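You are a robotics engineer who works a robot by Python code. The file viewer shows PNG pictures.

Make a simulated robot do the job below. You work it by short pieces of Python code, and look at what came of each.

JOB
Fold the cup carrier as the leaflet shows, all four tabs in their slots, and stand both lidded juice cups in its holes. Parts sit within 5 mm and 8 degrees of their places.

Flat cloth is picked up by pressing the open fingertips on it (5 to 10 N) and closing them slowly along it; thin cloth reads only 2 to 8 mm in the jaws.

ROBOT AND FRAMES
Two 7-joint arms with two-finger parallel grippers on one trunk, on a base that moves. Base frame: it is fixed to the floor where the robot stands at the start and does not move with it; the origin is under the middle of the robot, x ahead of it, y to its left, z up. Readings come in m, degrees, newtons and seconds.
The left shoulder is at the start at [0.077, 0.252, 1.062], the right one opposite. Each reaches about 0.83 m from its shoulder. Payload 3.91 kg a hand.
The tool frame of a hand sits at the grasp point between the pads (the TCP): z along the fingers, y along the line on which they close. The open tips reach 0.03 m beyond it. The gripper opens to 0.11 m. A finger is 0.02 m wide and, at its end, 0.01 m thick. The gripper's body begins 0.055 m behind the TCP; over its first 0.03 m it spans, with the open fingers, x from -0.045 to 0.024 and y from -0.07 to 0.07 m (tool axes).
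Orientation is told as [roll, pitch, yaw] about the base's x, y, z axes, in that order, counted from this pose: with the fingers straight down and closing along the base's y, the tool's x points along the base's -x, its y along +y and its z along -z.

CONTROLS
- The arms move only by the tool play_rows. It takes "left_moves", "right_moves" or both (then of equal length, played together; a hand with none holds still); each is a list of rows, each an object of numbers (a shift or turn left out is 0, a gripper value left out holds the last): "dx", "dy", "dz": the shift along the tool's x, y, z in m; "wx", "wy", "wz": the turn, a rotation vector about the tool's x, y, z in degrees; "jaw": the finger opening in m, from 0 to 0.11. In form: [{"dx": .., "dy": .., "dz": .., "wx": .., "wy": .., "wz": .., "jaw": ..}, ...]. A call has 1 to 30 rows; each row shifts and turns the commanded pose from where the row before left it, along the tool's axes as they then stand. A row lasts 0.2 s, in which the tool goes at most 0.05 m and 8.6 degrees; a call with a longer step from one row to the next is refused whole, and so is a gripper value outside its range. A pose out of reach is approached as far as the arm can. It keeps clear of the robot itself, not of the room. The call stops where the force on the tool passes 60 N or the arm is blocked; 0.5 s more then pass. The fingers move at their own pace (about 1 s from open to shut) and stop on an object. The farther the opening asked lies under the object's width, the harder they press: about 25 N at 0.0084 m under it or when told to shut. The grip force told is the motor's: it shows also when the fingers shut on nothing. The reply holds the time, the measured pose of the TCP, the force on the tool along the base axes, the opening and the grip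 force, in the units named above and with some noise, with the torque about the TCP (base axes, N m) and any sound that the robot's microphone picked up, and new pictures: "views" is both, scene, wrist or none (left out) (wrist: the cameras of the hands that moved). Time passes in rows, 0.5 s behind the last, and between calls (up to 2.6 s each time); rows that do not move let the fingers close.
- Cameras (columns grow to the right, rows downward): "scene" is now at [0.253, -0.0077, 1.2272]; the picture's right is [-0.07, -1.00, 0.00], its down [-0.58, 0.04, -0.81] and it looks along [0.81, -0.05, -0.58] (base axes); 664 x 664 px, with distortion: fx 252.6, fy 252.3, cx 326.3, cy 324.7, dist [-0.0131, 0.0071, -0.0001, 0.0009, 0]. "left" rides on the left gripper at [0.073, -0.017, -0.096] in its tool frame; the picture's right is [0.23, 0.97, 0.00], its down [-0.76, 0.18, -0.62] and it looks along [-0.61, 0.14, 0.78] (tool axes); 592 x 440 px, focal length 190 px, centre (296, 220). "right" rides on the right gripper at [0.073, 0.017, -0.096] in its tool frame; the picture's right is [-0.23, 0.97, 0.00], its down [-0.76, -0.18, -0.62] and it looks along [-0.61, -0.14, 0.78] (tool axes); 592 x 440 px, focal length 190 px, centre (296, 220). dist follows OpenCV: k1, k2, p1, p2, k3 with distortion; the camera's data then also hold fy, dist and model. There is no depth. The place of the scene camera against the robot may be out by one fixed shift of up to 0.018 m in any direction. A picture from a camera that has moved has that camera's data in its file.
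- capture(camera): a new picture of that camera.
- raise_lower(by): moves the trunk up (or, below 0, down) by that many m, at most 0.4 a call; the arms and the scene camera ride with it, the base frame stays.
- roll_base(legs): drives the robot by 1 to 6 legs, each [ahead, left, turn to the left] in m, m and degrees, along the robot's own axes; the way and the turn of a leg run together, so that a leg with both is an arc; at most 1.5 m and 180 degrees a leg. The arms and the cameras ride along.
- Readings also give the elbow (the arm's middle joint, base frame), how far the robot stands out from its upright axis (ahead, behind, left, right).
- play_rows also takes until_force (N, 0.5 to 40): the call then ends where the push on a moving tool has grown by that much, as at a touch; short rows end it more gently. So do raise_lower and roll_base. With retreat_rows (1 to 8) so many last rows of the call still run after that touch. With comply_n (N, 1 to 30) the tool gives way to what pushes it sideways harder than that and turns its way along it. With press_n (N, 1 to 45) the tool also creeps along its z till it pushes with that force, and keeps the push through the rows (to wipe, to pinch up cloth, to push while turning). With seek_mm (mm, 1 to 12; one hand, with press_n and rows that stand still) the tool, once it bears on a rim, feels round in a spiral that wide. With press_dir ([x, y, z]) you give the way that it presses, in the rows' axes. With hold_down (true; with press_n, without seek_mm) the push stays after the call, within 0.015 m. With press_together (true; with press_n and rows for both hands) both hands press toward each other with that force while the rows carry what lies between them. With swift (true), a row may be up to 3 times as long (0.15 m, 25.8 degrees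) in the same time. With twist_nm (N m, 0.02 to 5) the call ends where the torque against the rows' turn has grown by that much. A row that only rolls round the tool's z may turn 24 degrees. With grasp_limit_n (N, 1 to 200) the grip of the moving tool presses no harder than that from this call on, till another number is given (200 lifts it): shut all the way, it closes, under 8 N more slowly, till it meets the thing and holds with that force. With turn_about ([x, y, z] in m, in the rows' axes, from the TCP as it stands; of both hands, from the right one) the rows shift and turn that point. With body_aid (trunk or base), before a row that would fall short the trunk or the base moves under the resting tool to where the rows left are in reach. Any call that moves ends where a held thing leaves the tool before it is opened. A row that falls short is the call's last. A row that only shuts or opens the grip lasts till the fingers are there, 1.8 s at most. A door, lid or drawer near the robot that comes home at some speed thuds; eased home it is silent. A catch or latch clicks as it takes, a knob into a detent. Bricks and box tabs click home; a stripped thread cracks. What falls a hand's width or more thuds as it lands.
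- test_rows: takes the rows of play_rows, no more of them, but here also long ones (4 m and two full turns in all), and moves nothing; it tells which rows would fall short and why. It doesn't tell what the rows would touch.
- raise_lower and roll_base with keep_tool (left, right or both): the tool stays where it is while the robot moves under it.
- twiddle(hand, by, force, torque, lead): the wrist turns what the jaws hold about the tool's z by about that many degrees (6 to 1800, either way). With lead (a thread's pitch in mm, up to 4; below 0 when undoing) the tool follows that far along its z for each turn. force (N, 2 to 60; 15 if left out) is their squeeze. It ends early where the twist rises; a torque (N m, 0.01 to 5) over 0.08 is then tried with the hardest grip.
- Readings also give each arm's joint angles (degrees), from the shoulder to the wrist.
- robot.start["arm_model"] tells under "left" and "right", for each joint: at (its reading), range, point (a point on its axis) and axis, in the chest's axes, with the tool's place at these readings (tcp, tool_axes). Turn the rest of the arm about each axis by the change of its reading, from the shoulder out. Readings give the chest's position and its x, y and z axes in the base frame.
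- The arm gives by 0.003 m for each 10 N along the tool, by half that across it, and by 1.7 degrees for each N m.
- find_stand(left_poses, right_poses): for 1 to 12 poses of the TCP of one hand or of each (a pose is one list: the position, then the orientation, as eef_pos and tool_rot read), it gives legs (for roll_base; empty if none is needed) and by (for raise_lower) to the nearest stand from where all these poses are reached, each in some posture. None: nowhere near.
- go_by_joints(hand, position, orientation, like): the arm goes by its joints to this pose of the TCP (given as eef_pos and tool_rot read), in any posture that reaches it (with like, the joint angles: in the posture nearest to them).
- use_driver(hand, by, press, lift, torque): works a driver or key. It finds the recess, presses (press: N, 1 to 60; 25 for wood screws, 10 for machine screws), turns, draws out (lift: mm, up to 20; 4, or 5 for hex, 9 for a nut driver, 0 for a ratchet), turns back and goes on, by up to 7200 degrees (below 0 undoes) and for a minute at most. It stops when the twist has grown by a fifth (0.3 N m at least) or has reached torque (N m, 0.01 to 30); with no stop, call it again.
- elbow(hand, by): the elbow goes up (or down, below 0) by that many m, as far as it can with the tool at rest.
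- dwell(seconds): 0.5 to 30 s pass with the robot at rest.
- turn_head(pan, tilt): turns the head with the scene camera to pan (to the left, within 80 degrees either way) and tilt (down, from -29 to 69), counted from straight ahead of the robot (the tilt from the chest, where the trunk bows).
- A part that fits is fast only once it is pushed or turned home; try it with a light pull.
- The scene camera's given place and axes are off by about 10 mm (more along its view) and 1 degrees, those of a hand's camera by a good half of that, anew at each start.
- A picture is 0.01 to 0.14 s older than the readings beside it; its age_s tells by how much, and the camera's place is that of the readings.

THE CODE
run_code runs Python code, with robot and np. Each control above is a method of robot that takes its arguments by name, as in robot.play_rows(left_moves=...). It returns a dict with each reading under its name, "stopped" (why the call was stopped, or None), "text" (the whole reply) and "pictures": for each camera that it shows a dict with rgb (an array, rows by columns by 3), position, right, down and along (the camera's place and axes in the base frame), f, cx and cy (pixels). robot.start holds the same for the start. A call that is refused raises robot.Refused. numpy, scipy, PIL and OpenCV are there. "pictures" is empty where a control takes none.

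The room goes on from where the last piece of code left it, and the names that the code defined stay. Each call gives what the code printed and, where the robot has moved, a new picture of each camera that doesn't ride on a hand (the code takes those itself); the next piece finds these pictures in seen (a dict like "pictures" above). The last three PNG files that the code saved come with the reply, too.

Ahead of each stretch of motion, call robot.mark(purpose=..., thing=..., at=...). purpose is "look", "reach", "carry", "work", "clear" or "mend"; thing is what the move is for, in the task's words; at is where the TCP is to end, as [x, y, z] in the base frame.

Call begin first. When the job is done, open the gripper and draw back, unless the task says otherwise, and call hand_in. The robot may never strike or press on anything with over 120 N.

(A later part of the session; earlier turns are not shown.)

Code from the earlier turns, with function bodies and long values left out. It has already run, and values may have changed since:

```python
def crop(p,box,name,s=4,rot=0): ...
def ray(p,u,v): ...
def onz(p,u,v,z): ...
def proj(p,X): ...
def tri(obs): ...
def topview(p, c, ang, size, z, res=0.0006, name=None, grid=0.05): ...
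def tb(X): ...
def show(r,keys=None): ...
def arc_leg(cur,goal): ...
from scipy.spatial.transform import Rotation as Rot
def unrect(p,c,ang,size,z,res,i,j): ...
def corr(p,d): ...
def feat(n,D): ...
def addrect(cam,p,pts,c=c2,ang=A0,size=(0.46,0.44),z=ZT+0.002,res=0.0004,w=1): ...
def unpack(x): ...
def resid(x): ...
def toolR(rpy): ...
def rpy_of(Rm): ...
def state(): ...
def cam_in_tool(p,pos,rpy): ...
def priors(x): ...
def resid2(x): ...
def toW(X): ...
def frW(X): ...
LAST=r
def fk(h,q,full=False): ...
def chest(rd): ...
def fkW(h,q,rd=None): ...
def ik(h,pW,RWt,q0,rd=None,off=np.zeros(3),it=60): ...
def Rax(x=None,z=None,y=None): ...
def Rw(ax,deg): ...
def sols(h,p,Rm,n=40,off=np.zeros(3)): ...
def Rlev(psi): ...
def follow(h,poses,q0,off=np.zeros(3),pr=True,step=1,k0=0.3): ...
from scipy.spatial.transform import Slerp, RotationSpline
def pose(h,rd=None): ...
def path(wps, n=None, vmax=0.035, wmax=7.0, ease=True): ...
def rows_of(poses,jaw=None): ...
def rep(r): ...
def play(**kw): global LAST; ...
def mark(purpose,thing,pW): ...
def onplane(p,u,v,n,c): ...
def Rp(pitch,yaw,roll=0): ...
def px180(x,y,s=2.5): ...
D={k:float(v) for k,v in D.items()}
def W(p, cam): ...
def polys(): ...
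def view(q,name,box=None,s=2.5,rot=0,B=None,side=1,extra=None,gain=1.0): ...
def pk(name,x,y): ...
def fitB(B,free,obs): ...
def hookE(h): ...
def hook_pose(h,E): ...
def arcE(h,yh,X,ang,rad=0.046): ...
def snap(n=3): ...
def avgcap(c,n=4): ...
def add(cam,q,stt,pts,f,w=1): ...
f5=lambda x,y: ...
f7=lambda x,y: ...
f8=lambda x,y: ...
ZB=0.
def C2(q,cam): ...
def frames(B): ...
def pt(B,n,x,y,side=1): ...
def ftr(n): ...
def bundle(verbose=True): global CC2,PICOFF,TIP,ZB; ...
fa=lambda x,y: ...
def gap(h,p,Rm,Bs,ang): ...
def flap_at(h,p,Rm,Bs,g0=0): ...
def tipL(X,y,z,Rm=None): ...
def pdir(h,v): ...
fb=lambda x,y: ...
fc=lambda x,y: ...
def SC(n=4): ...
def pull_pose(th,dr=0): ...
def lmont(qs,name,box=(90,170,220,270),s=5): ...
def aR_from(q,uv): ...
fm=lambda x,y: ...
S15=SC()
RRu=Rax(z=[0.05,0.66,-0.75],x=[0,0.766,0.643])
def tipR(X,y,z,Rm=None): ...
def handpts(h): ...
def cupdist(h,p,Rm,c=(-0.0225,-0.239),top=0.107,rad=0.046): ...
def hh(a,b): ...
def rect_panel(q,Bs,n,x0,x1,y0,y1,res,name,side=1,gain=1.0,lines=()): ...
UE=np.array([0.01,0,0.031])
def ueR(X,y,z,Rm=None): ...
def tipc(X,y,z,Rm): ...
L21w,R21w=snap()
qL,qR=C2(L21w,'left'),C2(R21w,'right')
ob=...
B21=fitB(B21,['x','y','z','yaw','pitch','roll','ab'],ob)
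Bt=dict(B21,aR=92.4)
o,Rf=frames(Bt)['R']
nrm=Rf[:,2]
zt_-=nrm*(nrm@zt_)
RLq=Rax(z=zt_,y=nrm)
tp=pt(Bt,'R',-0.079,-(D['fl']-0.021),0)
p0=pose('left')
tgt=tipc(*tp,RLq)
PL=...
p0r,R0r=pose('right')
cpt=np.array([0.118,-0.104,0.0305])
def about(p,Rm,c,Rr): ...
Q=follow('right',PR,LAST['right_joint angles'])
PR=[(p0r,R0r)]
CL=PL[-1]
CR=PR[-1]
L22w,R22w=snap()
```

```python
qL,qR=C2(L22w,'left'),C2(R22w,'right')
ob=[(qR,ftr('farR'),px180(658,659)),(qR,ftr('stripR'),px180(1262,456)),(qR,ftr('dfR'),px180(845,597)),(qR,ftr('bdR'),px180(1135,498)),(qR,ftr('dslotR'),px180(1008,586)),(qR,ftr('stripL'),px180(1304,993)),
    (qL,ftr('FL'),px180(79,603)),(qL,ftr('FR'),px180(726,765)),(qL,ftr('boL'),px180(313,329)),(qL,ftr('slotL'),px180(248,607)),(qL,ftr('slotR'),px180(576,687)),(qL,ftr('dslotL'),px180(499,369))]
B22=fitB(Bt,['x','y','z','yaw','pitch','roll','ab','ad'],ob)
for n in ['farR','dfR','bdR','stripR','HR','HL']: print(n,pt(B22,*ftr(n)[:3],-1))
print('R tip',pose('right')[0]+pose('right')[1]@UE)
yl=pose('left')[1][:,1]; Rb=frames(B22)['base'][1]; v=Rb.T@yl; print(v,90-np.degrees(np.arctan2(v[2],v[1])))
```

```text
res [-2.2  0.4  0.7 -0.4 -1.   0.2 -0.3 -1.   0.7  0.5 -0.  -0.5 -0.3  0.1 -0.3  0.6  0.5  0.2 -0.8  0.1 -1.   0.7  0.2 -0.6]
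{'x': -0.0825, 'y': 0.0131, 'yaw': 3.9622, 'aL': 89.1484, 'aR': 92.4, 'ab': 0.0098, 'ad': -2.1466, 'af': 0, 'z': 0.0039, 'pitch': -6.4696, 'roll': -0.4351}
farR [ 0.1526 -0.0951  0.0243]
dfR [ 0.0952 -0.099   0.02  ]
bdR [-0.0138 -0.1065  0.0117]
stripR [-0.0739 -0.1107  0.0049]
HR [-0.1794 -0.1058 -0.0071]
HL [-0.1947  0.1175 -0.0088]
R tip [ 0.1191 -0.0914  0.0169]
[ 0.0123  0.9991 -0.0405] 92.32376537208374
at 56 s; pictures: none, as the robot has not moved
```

```python
pl,Rl=pose('left'); o0,Rb0=frames(B22)['base']; rel_p=Rb0.T@(pl-o0); rel_R=Rb0.T@Rl
def edge_z(Bn):
    a=pt(Bn,'base',0,-D['hw'],-1); b=pt(Bn,'base',-D['d'],-D['hw'],-1); return a[2]+(b[2]-a[2])*(-0.148-a[0])/(b[0]-a[0])
z0=edge_z(B22); print(z0)
Btar=dict(B22,x=-0.019,y=0.004,yaw=0,pitch=0,roll=0)
PL=[];PR=[]; pr,Rr_=pose('right'); ue0=pr+Rr_@UE
def side_y(Bn,X):
    a=pt(Bn,'base',0,-D['HW'],-1); Rb=frames(Bn)['base'][1]; return a[1]+(X-a[0])*Rb[1,0]/Rb[0,0]
sy0=side_y(B22,ue0[0])
for s_ in [0,0.05,0.15,0.29,0.45,0.62,0.78,0.92,1]:
    f_=min(1,s_/0.45); Bn=dict(B22)
    for k in ['x','y','yaw']: Bn[k]=B22[k]+(Btar[k]-B22[k])*s_
    for k in ['pitch','roll']: Bn[k]=B22[k]*(1-f_)
    Bn['z']+=z0+0.0007*f_-edge_z(Bn); o,Rb=frames(Bn)['base']; PL.append((o+Rb@rel_p,Rb@rel_R))
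    PR.append((pr+[0,side_y(Bn,ue0[0])-sy0+0.002*s_,0.003*s_],Rr_))
    print(PL[-1][0],rpy_of(PL[-1][1]).round(1),PR[-1][0],np.round(cupdist('right',*PR[-1]),3),np.round(cupdist('left',*PL[-1]),3),round(hh(PL[-1],PR[-1]),3))
Q=follow('right',PR,LAST['right_joint angles'],pr=False); print(fkW('right',Q[-1])[2][[3,5]],fkW('left',follow('left',PL,LAST['left_joint angles'],pr=False)[-1])[2][[3,5]],toW(LAST['right_elbow']))
print(robot.test_rows(left_moves=rows_of(PL),right_moves=rows_of(PR))['text'])
```

```text
-0.0035467393986341102
[-0.168  -0.1033  0.0604] [ -2.8 -18.1   3.8] [ 0.1175 -0.1206  0.0312] [0.024 0.032] [0.093 0.101] 0.184
[-0.1645 -0.1034  0.0609] [ -2.8 -17.4   3.6] [ 0.1175 -0.1219  0.0313] [0.024 0.032] [0.089 0.102] 0.18
[-0.1575 -0.1038  0.0619] [ -2.7 -15.9   3.2] [ 0.1175 -0.1243  0.0316] [0.023 0.033] [0.082 0.104] 0.171
[-0.1476 -0.1043  0.0627] [ -2.5 -13.9   2.6] [ 0.1175 -0.1275  0.032 ] [0.023 0.033] [0.073 0.106] 0.16
[-0.1361 -0.1049  0.0629] [ -2.4 -11.6   2. ] [ 0.1175 -0.131   0.0325] [0.022 0.034] [0.062 0.108] 0.146
[-0.1267 -0.1055  0.0629] [ -2.4 -11.6   1.3] [ 0.1175 -0.1345  0.033 ] [0.021 0.034] [0.055 0.108] 0.137
[-0.1177 -0.106   0.0629] [ -2.4 -11.6   0.6] [ 0.1175 -0.1375  0.0335] [0.021 0.035] [0.049 0.108] 0.129
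[-0.1099 -0.1064  0.0629] [ -2.4 -11.6   0.1] [ 0.1175 -0.14    0.0339] [0.02  0.035] [0.045 0.108] 0.122
[-0.1055 -0.1067  0.0629] [ -2.4 -11.6  -0.2] [ 0.1175 -0.1414  0.0342] [0.02  0.035] [0.042 0.108] 0.118
[[-0.1832 -0.3554  0.233 ]
 [ 0.1078 -0.2783  0.1654]] [[-0.1692  0.2035  0.3065]
 [-0.1437 -0.0987  0.2488]] [-0.1803 -0.3443  0.2338]
every row is in reach
at 56 s; pictures: scene
```

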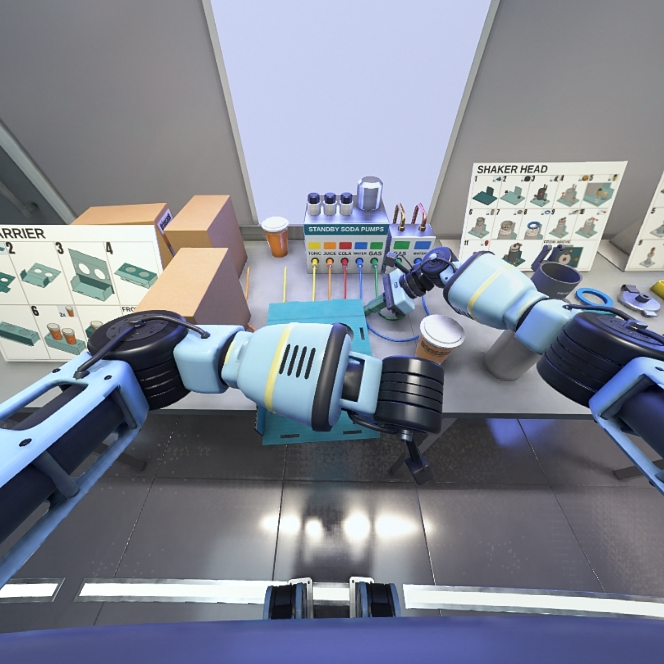

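```python
mark('work','cup carrier',PL[-1][0])
r=play(left_moves=rows_of(PL)+[{},{}],right_moves=rows_of(PR)+[{},{}]); CL=PL[-1]; CR=PR[-1]; print(CL[0],CR[0])
L23w,R23w=snap(); B23=dict(Btar,z=ZB,ab=8,ad=2)
view(C2(L23w,'left'),'b.png',None,2.5,180,B23); view(C2(R23w,'right'),'c.png',None,2.5,180,B23)
```

```text
t=57.8 stopped=None
 left: p=[-0.1074 -0.1073  0.0625] rpy=[ -2.6 -11.9   0.4] F=[-1.9  1.5  0.8] T=[ 0.09 -0.03  0.37] jaw=0.0022 g=24.8 q=[  96   -1  -89   90 -118   88  -91]
 right: p=[ 0.1185 -0.1417  0.0338] rpy=[  2.8  46.2 -90.3] F=[ 1.1 -1.4 -0.6] T=[ 0.01 -0.04 -0.03] jaw=0.0 g=19.7 q=[ 91  21 -78  40 -59  64 -84] ["left joints allow a turn about the tool's z of: [80.0, -290.0]", "right joints allow a turn about the tool's z of: [270.0, -90.0]"]
[-0.1055 -0.1067  0.0629] [ 0.1175 -0.1414  0.0342]
at 58 s; pictures: scene, b.png, c.png
```

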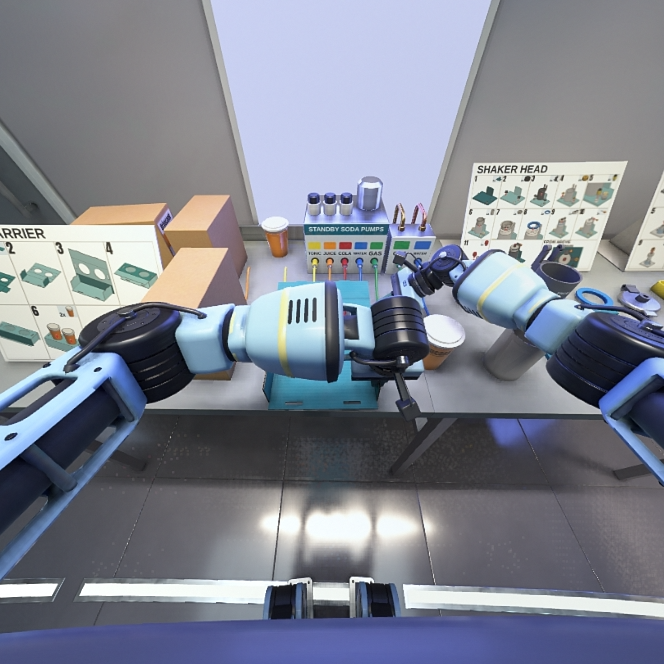

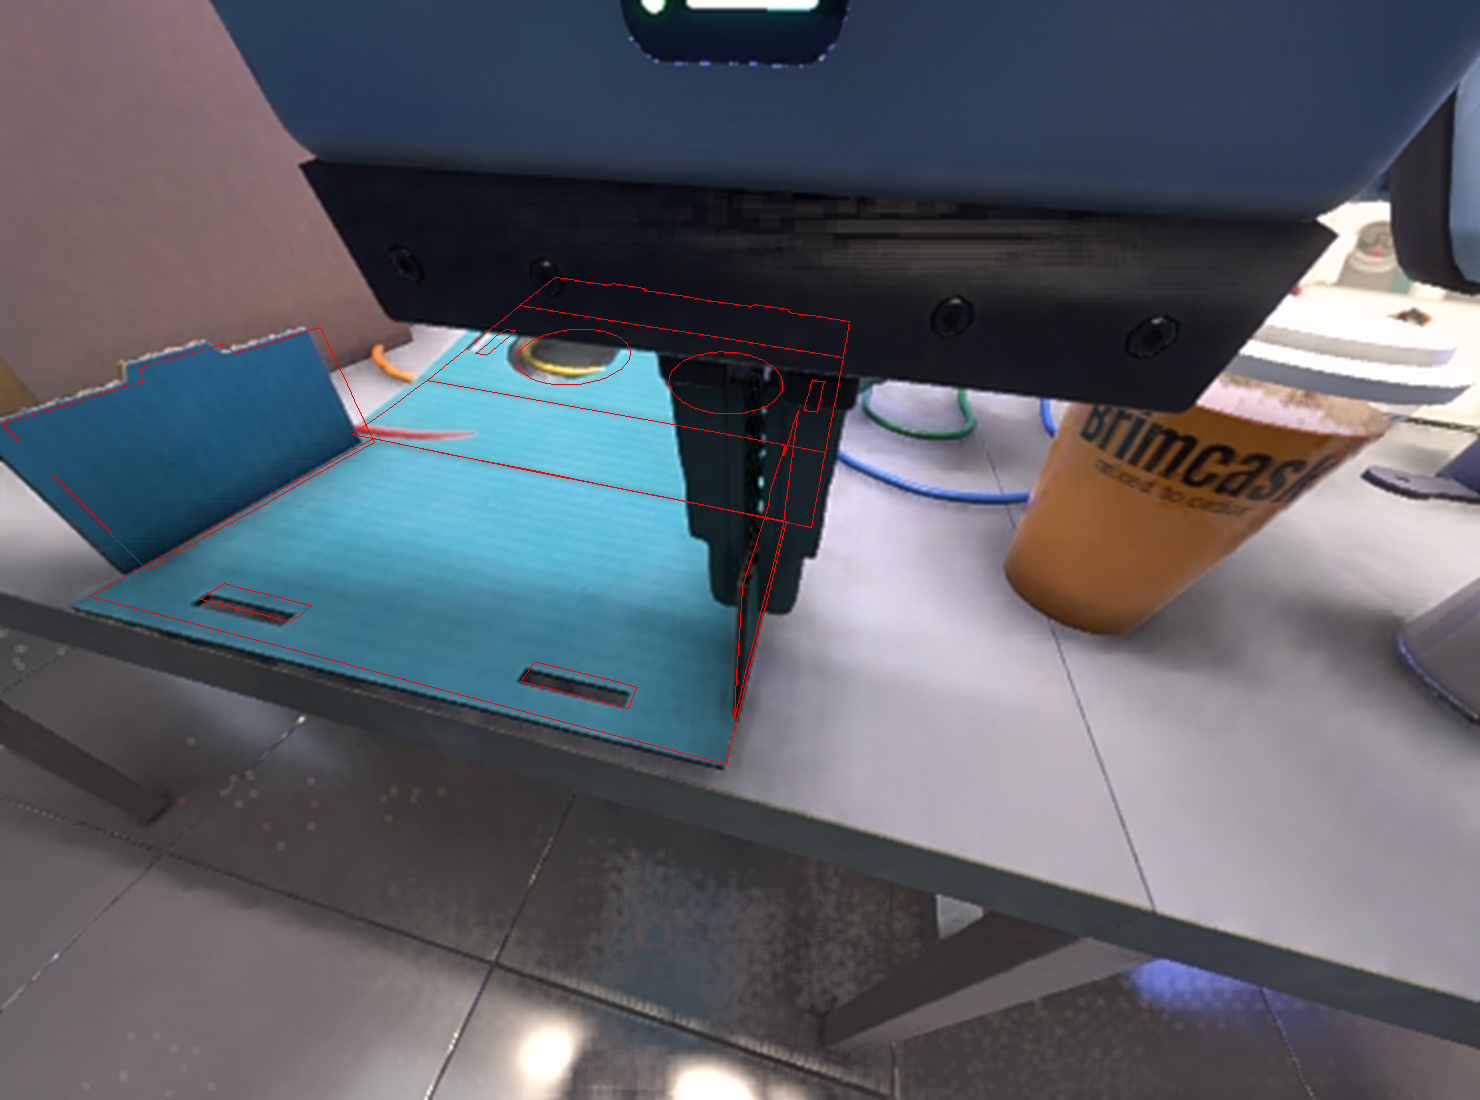

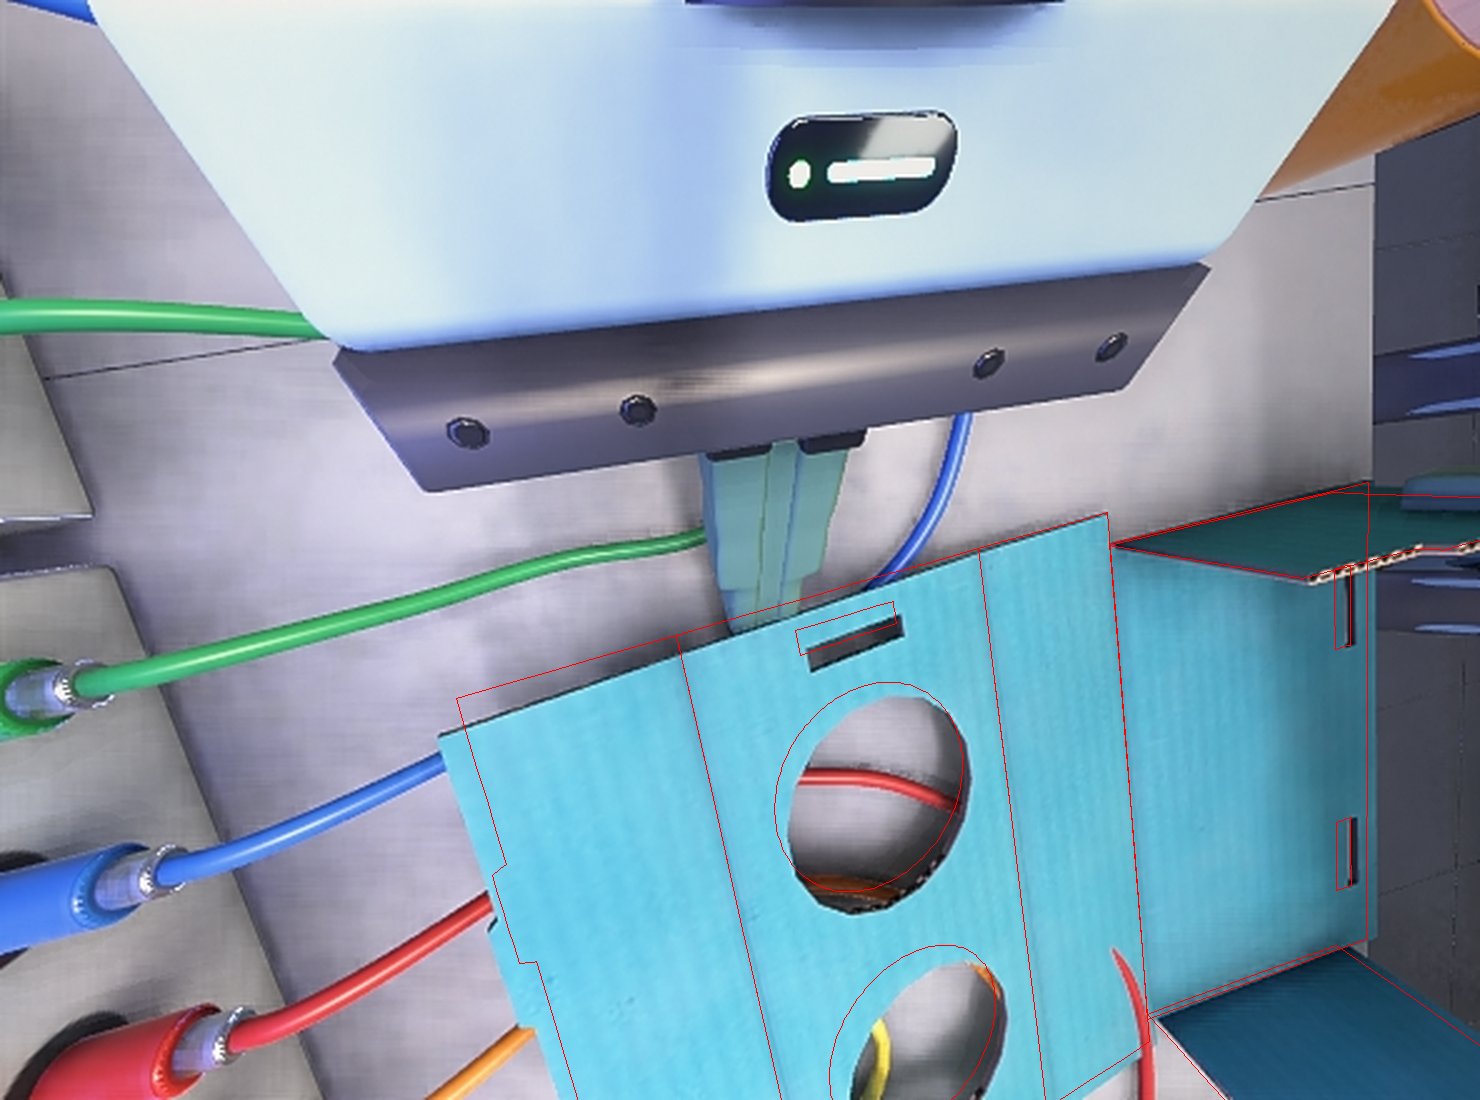

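```python
qL,qR=C2(L23w,'left'),C2(R23w,'right')
ob=[(qR,ftr('farR'),px180(439,738)),(qR,ftr('stripR'),px180(1108,514)),(qR,ftr('dfR'),px180(682,652)),(qR,ftr('bdR'),px180(980,551)),(qR,ftr('dslotR'),px180(854,644)),(qR,ftr('FL'),px180(1376,937)),
    (qL,ftr('FL'),px180(73,606)),(qL,ftr('FR'),px180(724,765)),(qL,ftr('boL'),px180(307,330)),(qL,ftr('slotL'),px180(245,609)),(qL,ftr('slotR'),px180(576,688))]
B23=fitB(B23,['x','y','z','yaw','pitch','roll','ab','ad','af'],ob)
for n in ['farR','dfR','bdR','stripR','HR','HL']: print(n,pt(B23,*ftr(n)[:3],-1))
pr,Rr_=pose('right'); print('R tip',pr+Rr_@UE)
o,Rm=frames(B23)['deck']
for sy in (1,-1): print(((pr+Rr_@[0.01,sy*0.01,0.031]-o)@Rm).round(4))
view(qR,'c.png',(240,150,340,230),14,180,gain=1.2)
```

```text
res [-3.7 -1.  -0.4 -0.9 -0.5 -1.1 -0.5 -1.6 -0.9  1.9  0.5 -0.4 -1.3  1.4 -1.5 -0.2 -0.8  1.9 -1.5  0.8 -1.4  0.5]
{'x': -0.0208, 'y': 0.0054, 'yaw': 0.9034, 'aL': 89.1484, 'aR': 92.4, 'ab': 8.2399, 'ad': 4.0958, 'af': 4.6647, 'z': -0.0017, 'pitch': -0.4372, 'roll': 0.2866}
farR [ 0.2034 -0.1155  0.0483]
dfR [ 0.1483 -0.1162  0.031 ]
bdR [ 0.0413 -0.1178  0.0068]
stripR [-0.0186 -0.1187 -0.0024]
HR [-0.1246 -0.1082 -0.0031]
HL [-0.1281  0.1156 -0.002 ]
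R tip [ 0.1202 -0.1125  0.0195]
[ 0.0895 -0.1205 -0.0081]
[ 0.0699 -0.1194 -0.0043]
at 58 s; pictures: c.png
```

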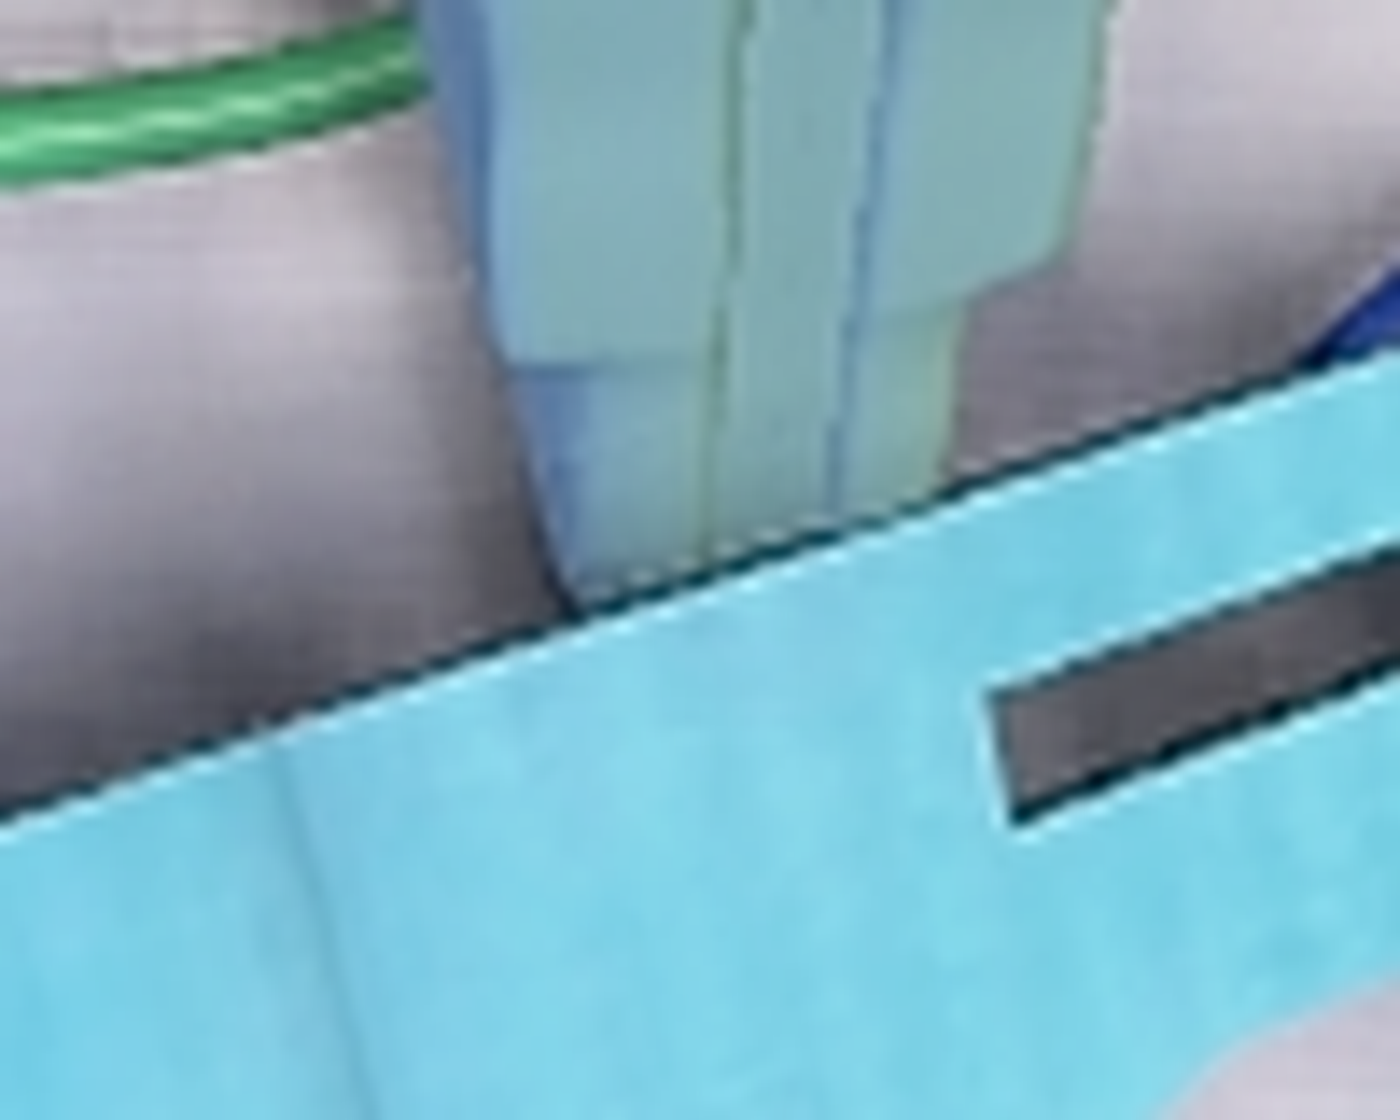

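```python
Lw,Rw_=snap(); ql=C2(Lw,'left'); qr=C2(Rw_,'right'); qs=SC()
view(qs,'s.png',box=(130,130,530,530),s=2.5,B=B23)
view(ql,'l.png',s=2.2,rot=180,B=B23)
view(qr,'r.png',s=2.2,rot=180,B=B23)
rep(LAST)
```

```text
t=57.8 stopped=None
 left: p=[-0.1074 -0.1073  0.0625] rpy=[ -2.6 -11.9   0.4] F=[-1.9  1.5  0.8] T=[ 0.09 -0.03  0.37] jaw=0.0022 g=24.8 q=[  96   -1  -89   90 -118   88  -91]
 right: p=[ 0.1185 -0.1417  0.0338] rpy=[  2.8  46.2 -90.3] F=[ 1.1 -1.4 -0.6] T=[ 0.01 -0.04 -0.03] jaw=0.0 g=19.7 q=[ 91  21 -78  40 -59  64 -84] ["left joints allow a turn about the tool's z of: [80.0, -290.0]", "right joints allow a turn about the tool's z of: [270.0, -90.0]"]
at 58 s; pictures: s.png, l.png, r.png
```

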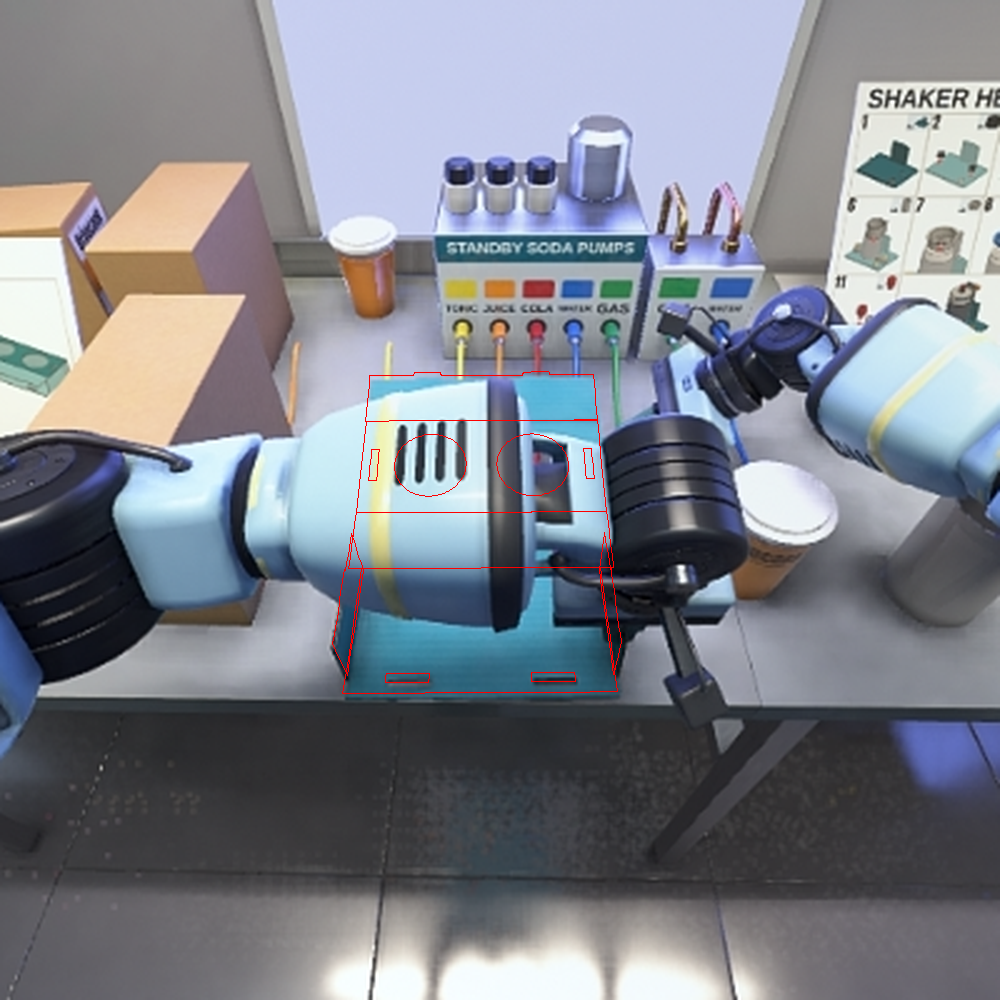

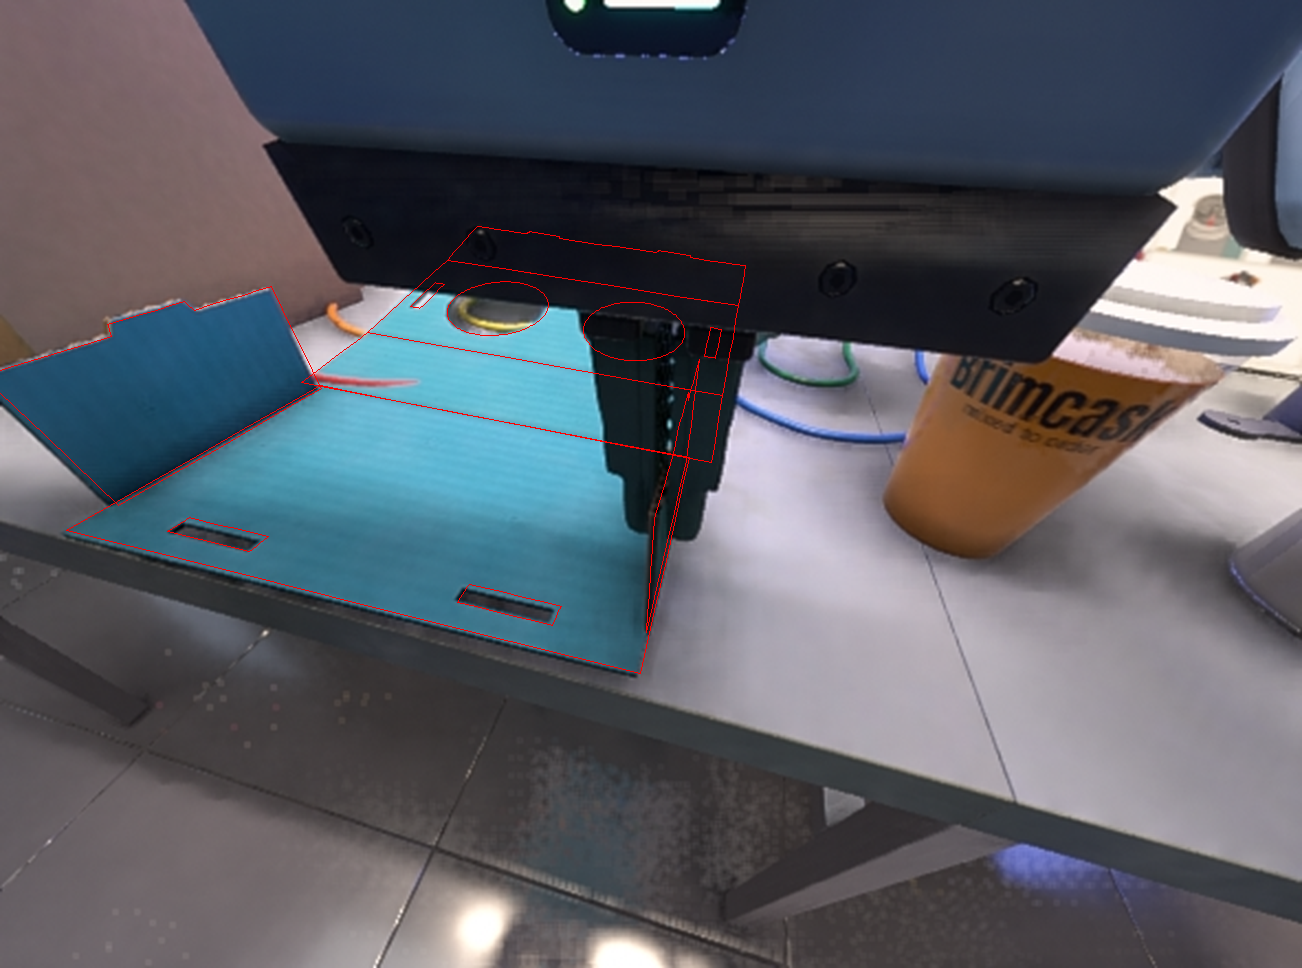

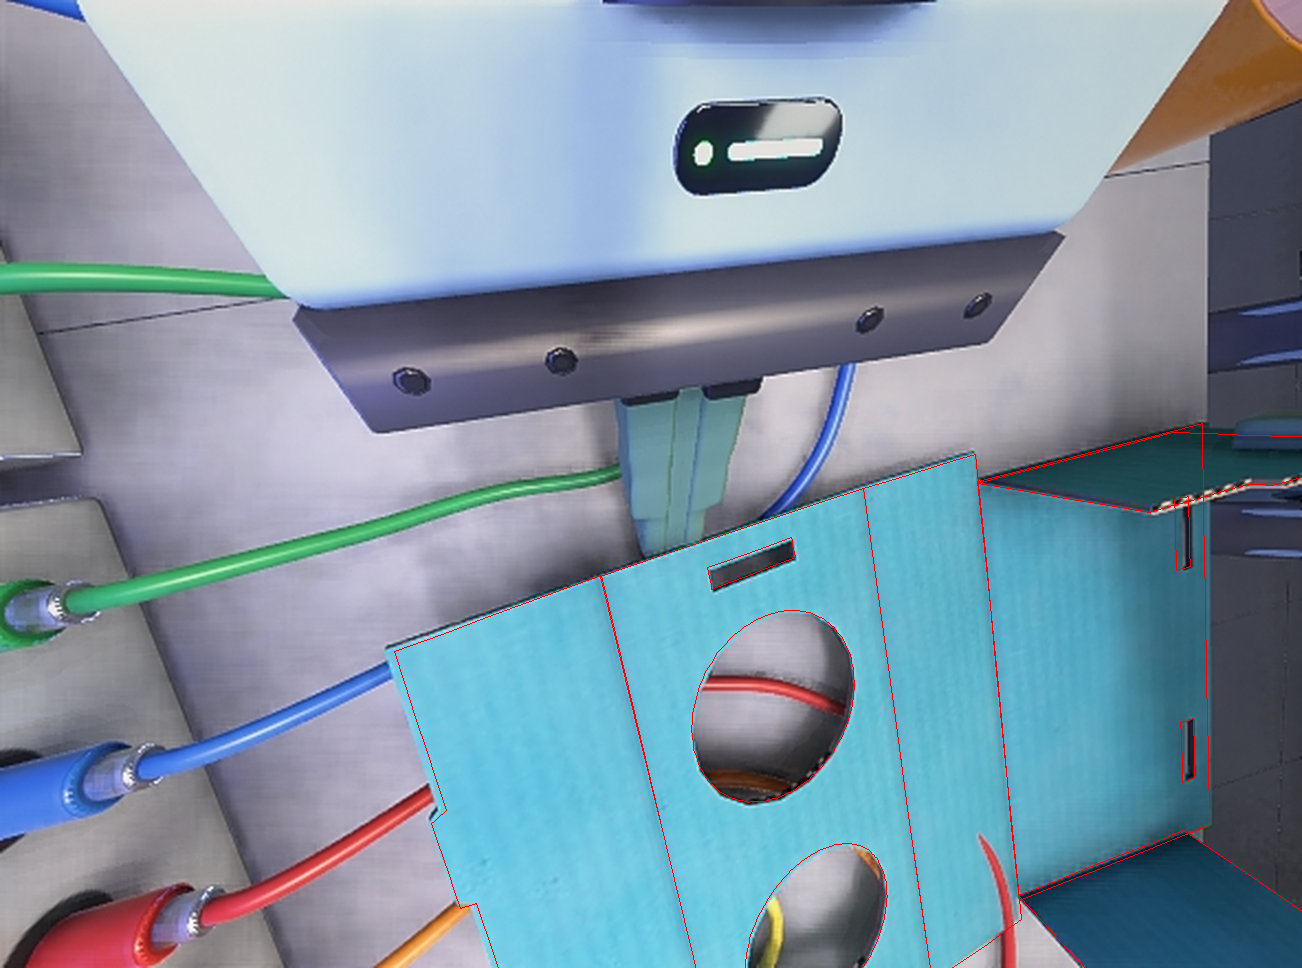

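```python
pR,RR_=pose('right'); pL,RL_=pose('left')
ct=np.array([0.01,-0.01,0.023]); c0=pR+RR_@ct
o,Rm=frames(B23)['deck']; print('contact',c0.round(4),'in deck',(Rm.T@(c0-o)).round(4))
print('CR',CR[0].round(4),rpy_of(CR[1]).round(1),'CL',CL[0].round(4),rpy_of(CL[1]).round(1))
ac=(Rm.T@(c0-o))[0]
def Ept(B,ab,ad,a,y,side=-1): return pt(dict(B,ab=ab,ad=ad),'deck',a,y,side)
E0=Ept(B23,B23['ab'],B23['ad'],ac,-D['HW'])
ang=[(B23['ab'],B23['ad']),(15,9),(23,13),(36,16),(48,19),(58,21)]
wps=[]
for ab,ad in ang:
    inn=np.clip((ab+ad-40)/39,0,1)*0.006
    wps.append((pR+Ept(B23,ab,ad,ac,-D['HW']+inn)-E0,RR_))
P=path(wps,vmax=0.014)
print(len(P)); 
Q=follow('right',P,LAST['right_joint angles'],step=3)
for w in wps: print(w[0].round(4),np.round(cupdist('right',*w),3),round(hh((pL,RL_),w),3))
```

```text
contact [ 0.1098 -0.1178  0.0247] in deck [ 0.0707 -0.1251  0.0012]
CR [ 0.1175 -0.1414  0.0342] [  2.8  46.2 -90.2] CL [-0.1055 -0.1067  0.0629] [ -2.4 -11.6  -0.2]
14
0 [ 91.  21. -78.  40. -59.  64. -84.] 0.0 [-0.18 -0.35  0.24]
3 [ 92.  25. -78.  49. -61.  64. -79.] 0.0 [-0.19 -0.38  0.24]
6 [ 93.  31. -78.  60. -62.  62. -71.] 0.0 [-0.2  -0.41  0.26]
9 [ 94.  36. -78.  72. -64.  60. -64.] 0.0 [-0.21 -0.43  0.26]
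12 [ 95.  40. -77.  81. -66.  59. -58.] 0.0002 [-0.22 -0.45  0.27]
[ 0.1185 -0.1417  0.0338] [0.021 0.035] 0.121
[ 0.1127 -0.1419  0.0544] [0.015 0.056] 0.114
[ 0.1026 -0.1422  0.0753] [0.005 0.076] 0.102
[ 0.0822 -0.1408  0.1014] [-0.002  0.103] 0.085
[ 0.0578 -0.139   0.1203] [0.016 0.121] 0.063
[ 0.0352 -0.1375  0.1311] [0.025 0.132] 0.044
at 58 s; pictures: none, as the robot has not moved
```

```python
def lift1(yaws,leans):
    wps=[]
    for (ab,ad),yw,ln in zip(ang,yaws,leans):
        inn=np.clip((ab+ad-40)/39,0,1)*0.006
        c=c0+Ept(B23,ab,ad,ac,-D['HW']+inn)-E0
        Rm=Rw('z',yw)@Rw('x',-ln)@RR_
        wps.append((c-Rm@ct,Rm))
    return wps
for yaws,leans in [([0,4,10,13,10,6],[0,0,0,0,0,0]),([0,4,9,11,9,6],[0,1,3,4,3,0])]:
    wps=lift1(yaws,leans); P=path(wps,vmax=0.014)
    print([round(cupdist('right',*w)[0],3) for w in P],round(hh((pL,RL_),P[-1]),3))
    print([ (w[1][:,2]).round(2) for w in wps])
    Q=follow('right',P,LAST['right_joint angles'],step=3)
```

```text
[np.float64(0.021), np.float64(0.022), np.float64(0.023), np.float64(0.024), np.float64(0.024), np.float64(0.023), np.float64(0.018), np.float64(0.012), np.float64(0.005), np.float64(0.011), np.float64(0.017), np.float64(0.021), np.float64(0.025), np.float64(0.025)] 0.052
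[array([ 0.05,  0.72, -0.69]), array([ 0.  ,  0.72, -0.69]), array([-0.07,  0.72, -0.69]), array([-0.11,  0.71, -0.69]), array([-0.07,  0.72, -0.69]), array([-0.02,  0.72, -0.69])]
0 [ 91.  21. -78.  40. -59.  64. -84.] 0.0 [-0.18 -0.35  0.24]
3 [ 93.  21. -77.  40. -59.  70. -86.] 0.0002 [-0.18 -0.35  0.25]
6 [ 95.  23. -77.  45. -59.  75. -86.] 0.0 [-0.18 -0.37  0.26]
9 [ 96.  31. -77.  61. -60.  71. -78.] 0.0 [-0.19 -0.41  0.27]
12 [ 95.  37. -77.  75. -62.  65. -67.] 0.0 [-0.21 -0.44  0.27]
[np.float64(0.021), np.float64(0.022), np.float64(0.023), np.float64(0.023), np.float64(0.023), np.float64(0.021), np.float64(0.016), np.float64(0.011), np.float64(0.009), np.float64(0.016), np.float64(0.021), np.float64(0.024), np.float64(0.026), np.float64(0.025)] 0.052
[array([ 0.05,  0.72, -0.69]), array([ 0.  ,  0.71, -0.7 ]), array([-0.06,  0.68, -0.73]), array([-0.08,  0.67, -0.74]), array([-0.06,  0.68, -0.73]), array([-0.02,  0.72, -0.69])]
0 [ 91.  21. -78.  40. -59.  64. -84.] 0.0 [-0.18 -0.35  0.24]
3 [ 93.  22. -78.  42. -60.  69. -85.] 0.0 [-0.18 -0.36  0.25]
6 [ 96.  24. -79.  49. -62.  73. -82.] 0.0 [-0.18 -0.37  0.27]
9 [ 97.  31. -79.  63. -63.  70. -74.] 0.0 [-0.19 -0.41  0.27]
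12 [ 96.  37. -78.  75. -63.  65. -66.] 0.0 [-0.21 -0.44  0.27]
at 58 s; pictures: none, as the robot has not moved
```

```python
def lift1(yaws,leans):
    wps=[]
    for (ab,ad),yw,ln in zip(ang,yaws,leans):
        inn=np.clip((ab+ad-50)/29,0,1)*0.002
        c=c0+Ept(B23,ab,ad,ac,-D['HW']+inn)-E0
        Rm=Rw('z',yw)@Rw('x',-ln)@RR_
        wps.append((c-Rm@ct,Rm))
    return wps
wps=lift1([0,4,10,13,11,6],[0,1,3,4,3,0]); P=path(wps,vmax=0.014)
print(min(cupdist('right',*w)[0] for w in P))
mark('work','back wall of the cup carrier',P[-1][0])
play(right_moves=rows_of(P)); CR=P[-1]
Lw,Rw_=snap(); ql=C2(Lw,'left'); qr=C2(Rw_,'right'); qs=SC()
Bg=dict(B23,ab=58,ad=21)
view(qs,'s.png',box=(130,130,530,530),s=2.5,B=Bg)
view(ql,'l.png',s=2.2,rot=180,B=Bg)
view(qr,'r.png',s=2.2,rot=180,B=Bg)
```

```text
0.010249823473491942
t=60.8 stopped=None
 left: p=[-0.1071 -0.1068  0.0628] rpy=[ -2.5 -11.7   0.2] F=[-1.4  1.2  0.5] T=[ 0.1  -0.18  0.21] jaw=0.0022 g=25.7 q=[  96   -1  -89   90 -118   88  -91]
 right: p=[ 0.0366 -0.1406  0.1325] rpy=[  3.   46.1 -84. ] F=[ 1.5 -0.5  0.6] T=[0. 0. 0.] jaw=0.0 g=19.1 q=[ 98  40 -81  79 -60  62 -66] ["right joints allow a turn about the tool's z of: [270.0, -110.0]"]
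at 61 s; pictures: scene, s.png, l.png, r.png
```

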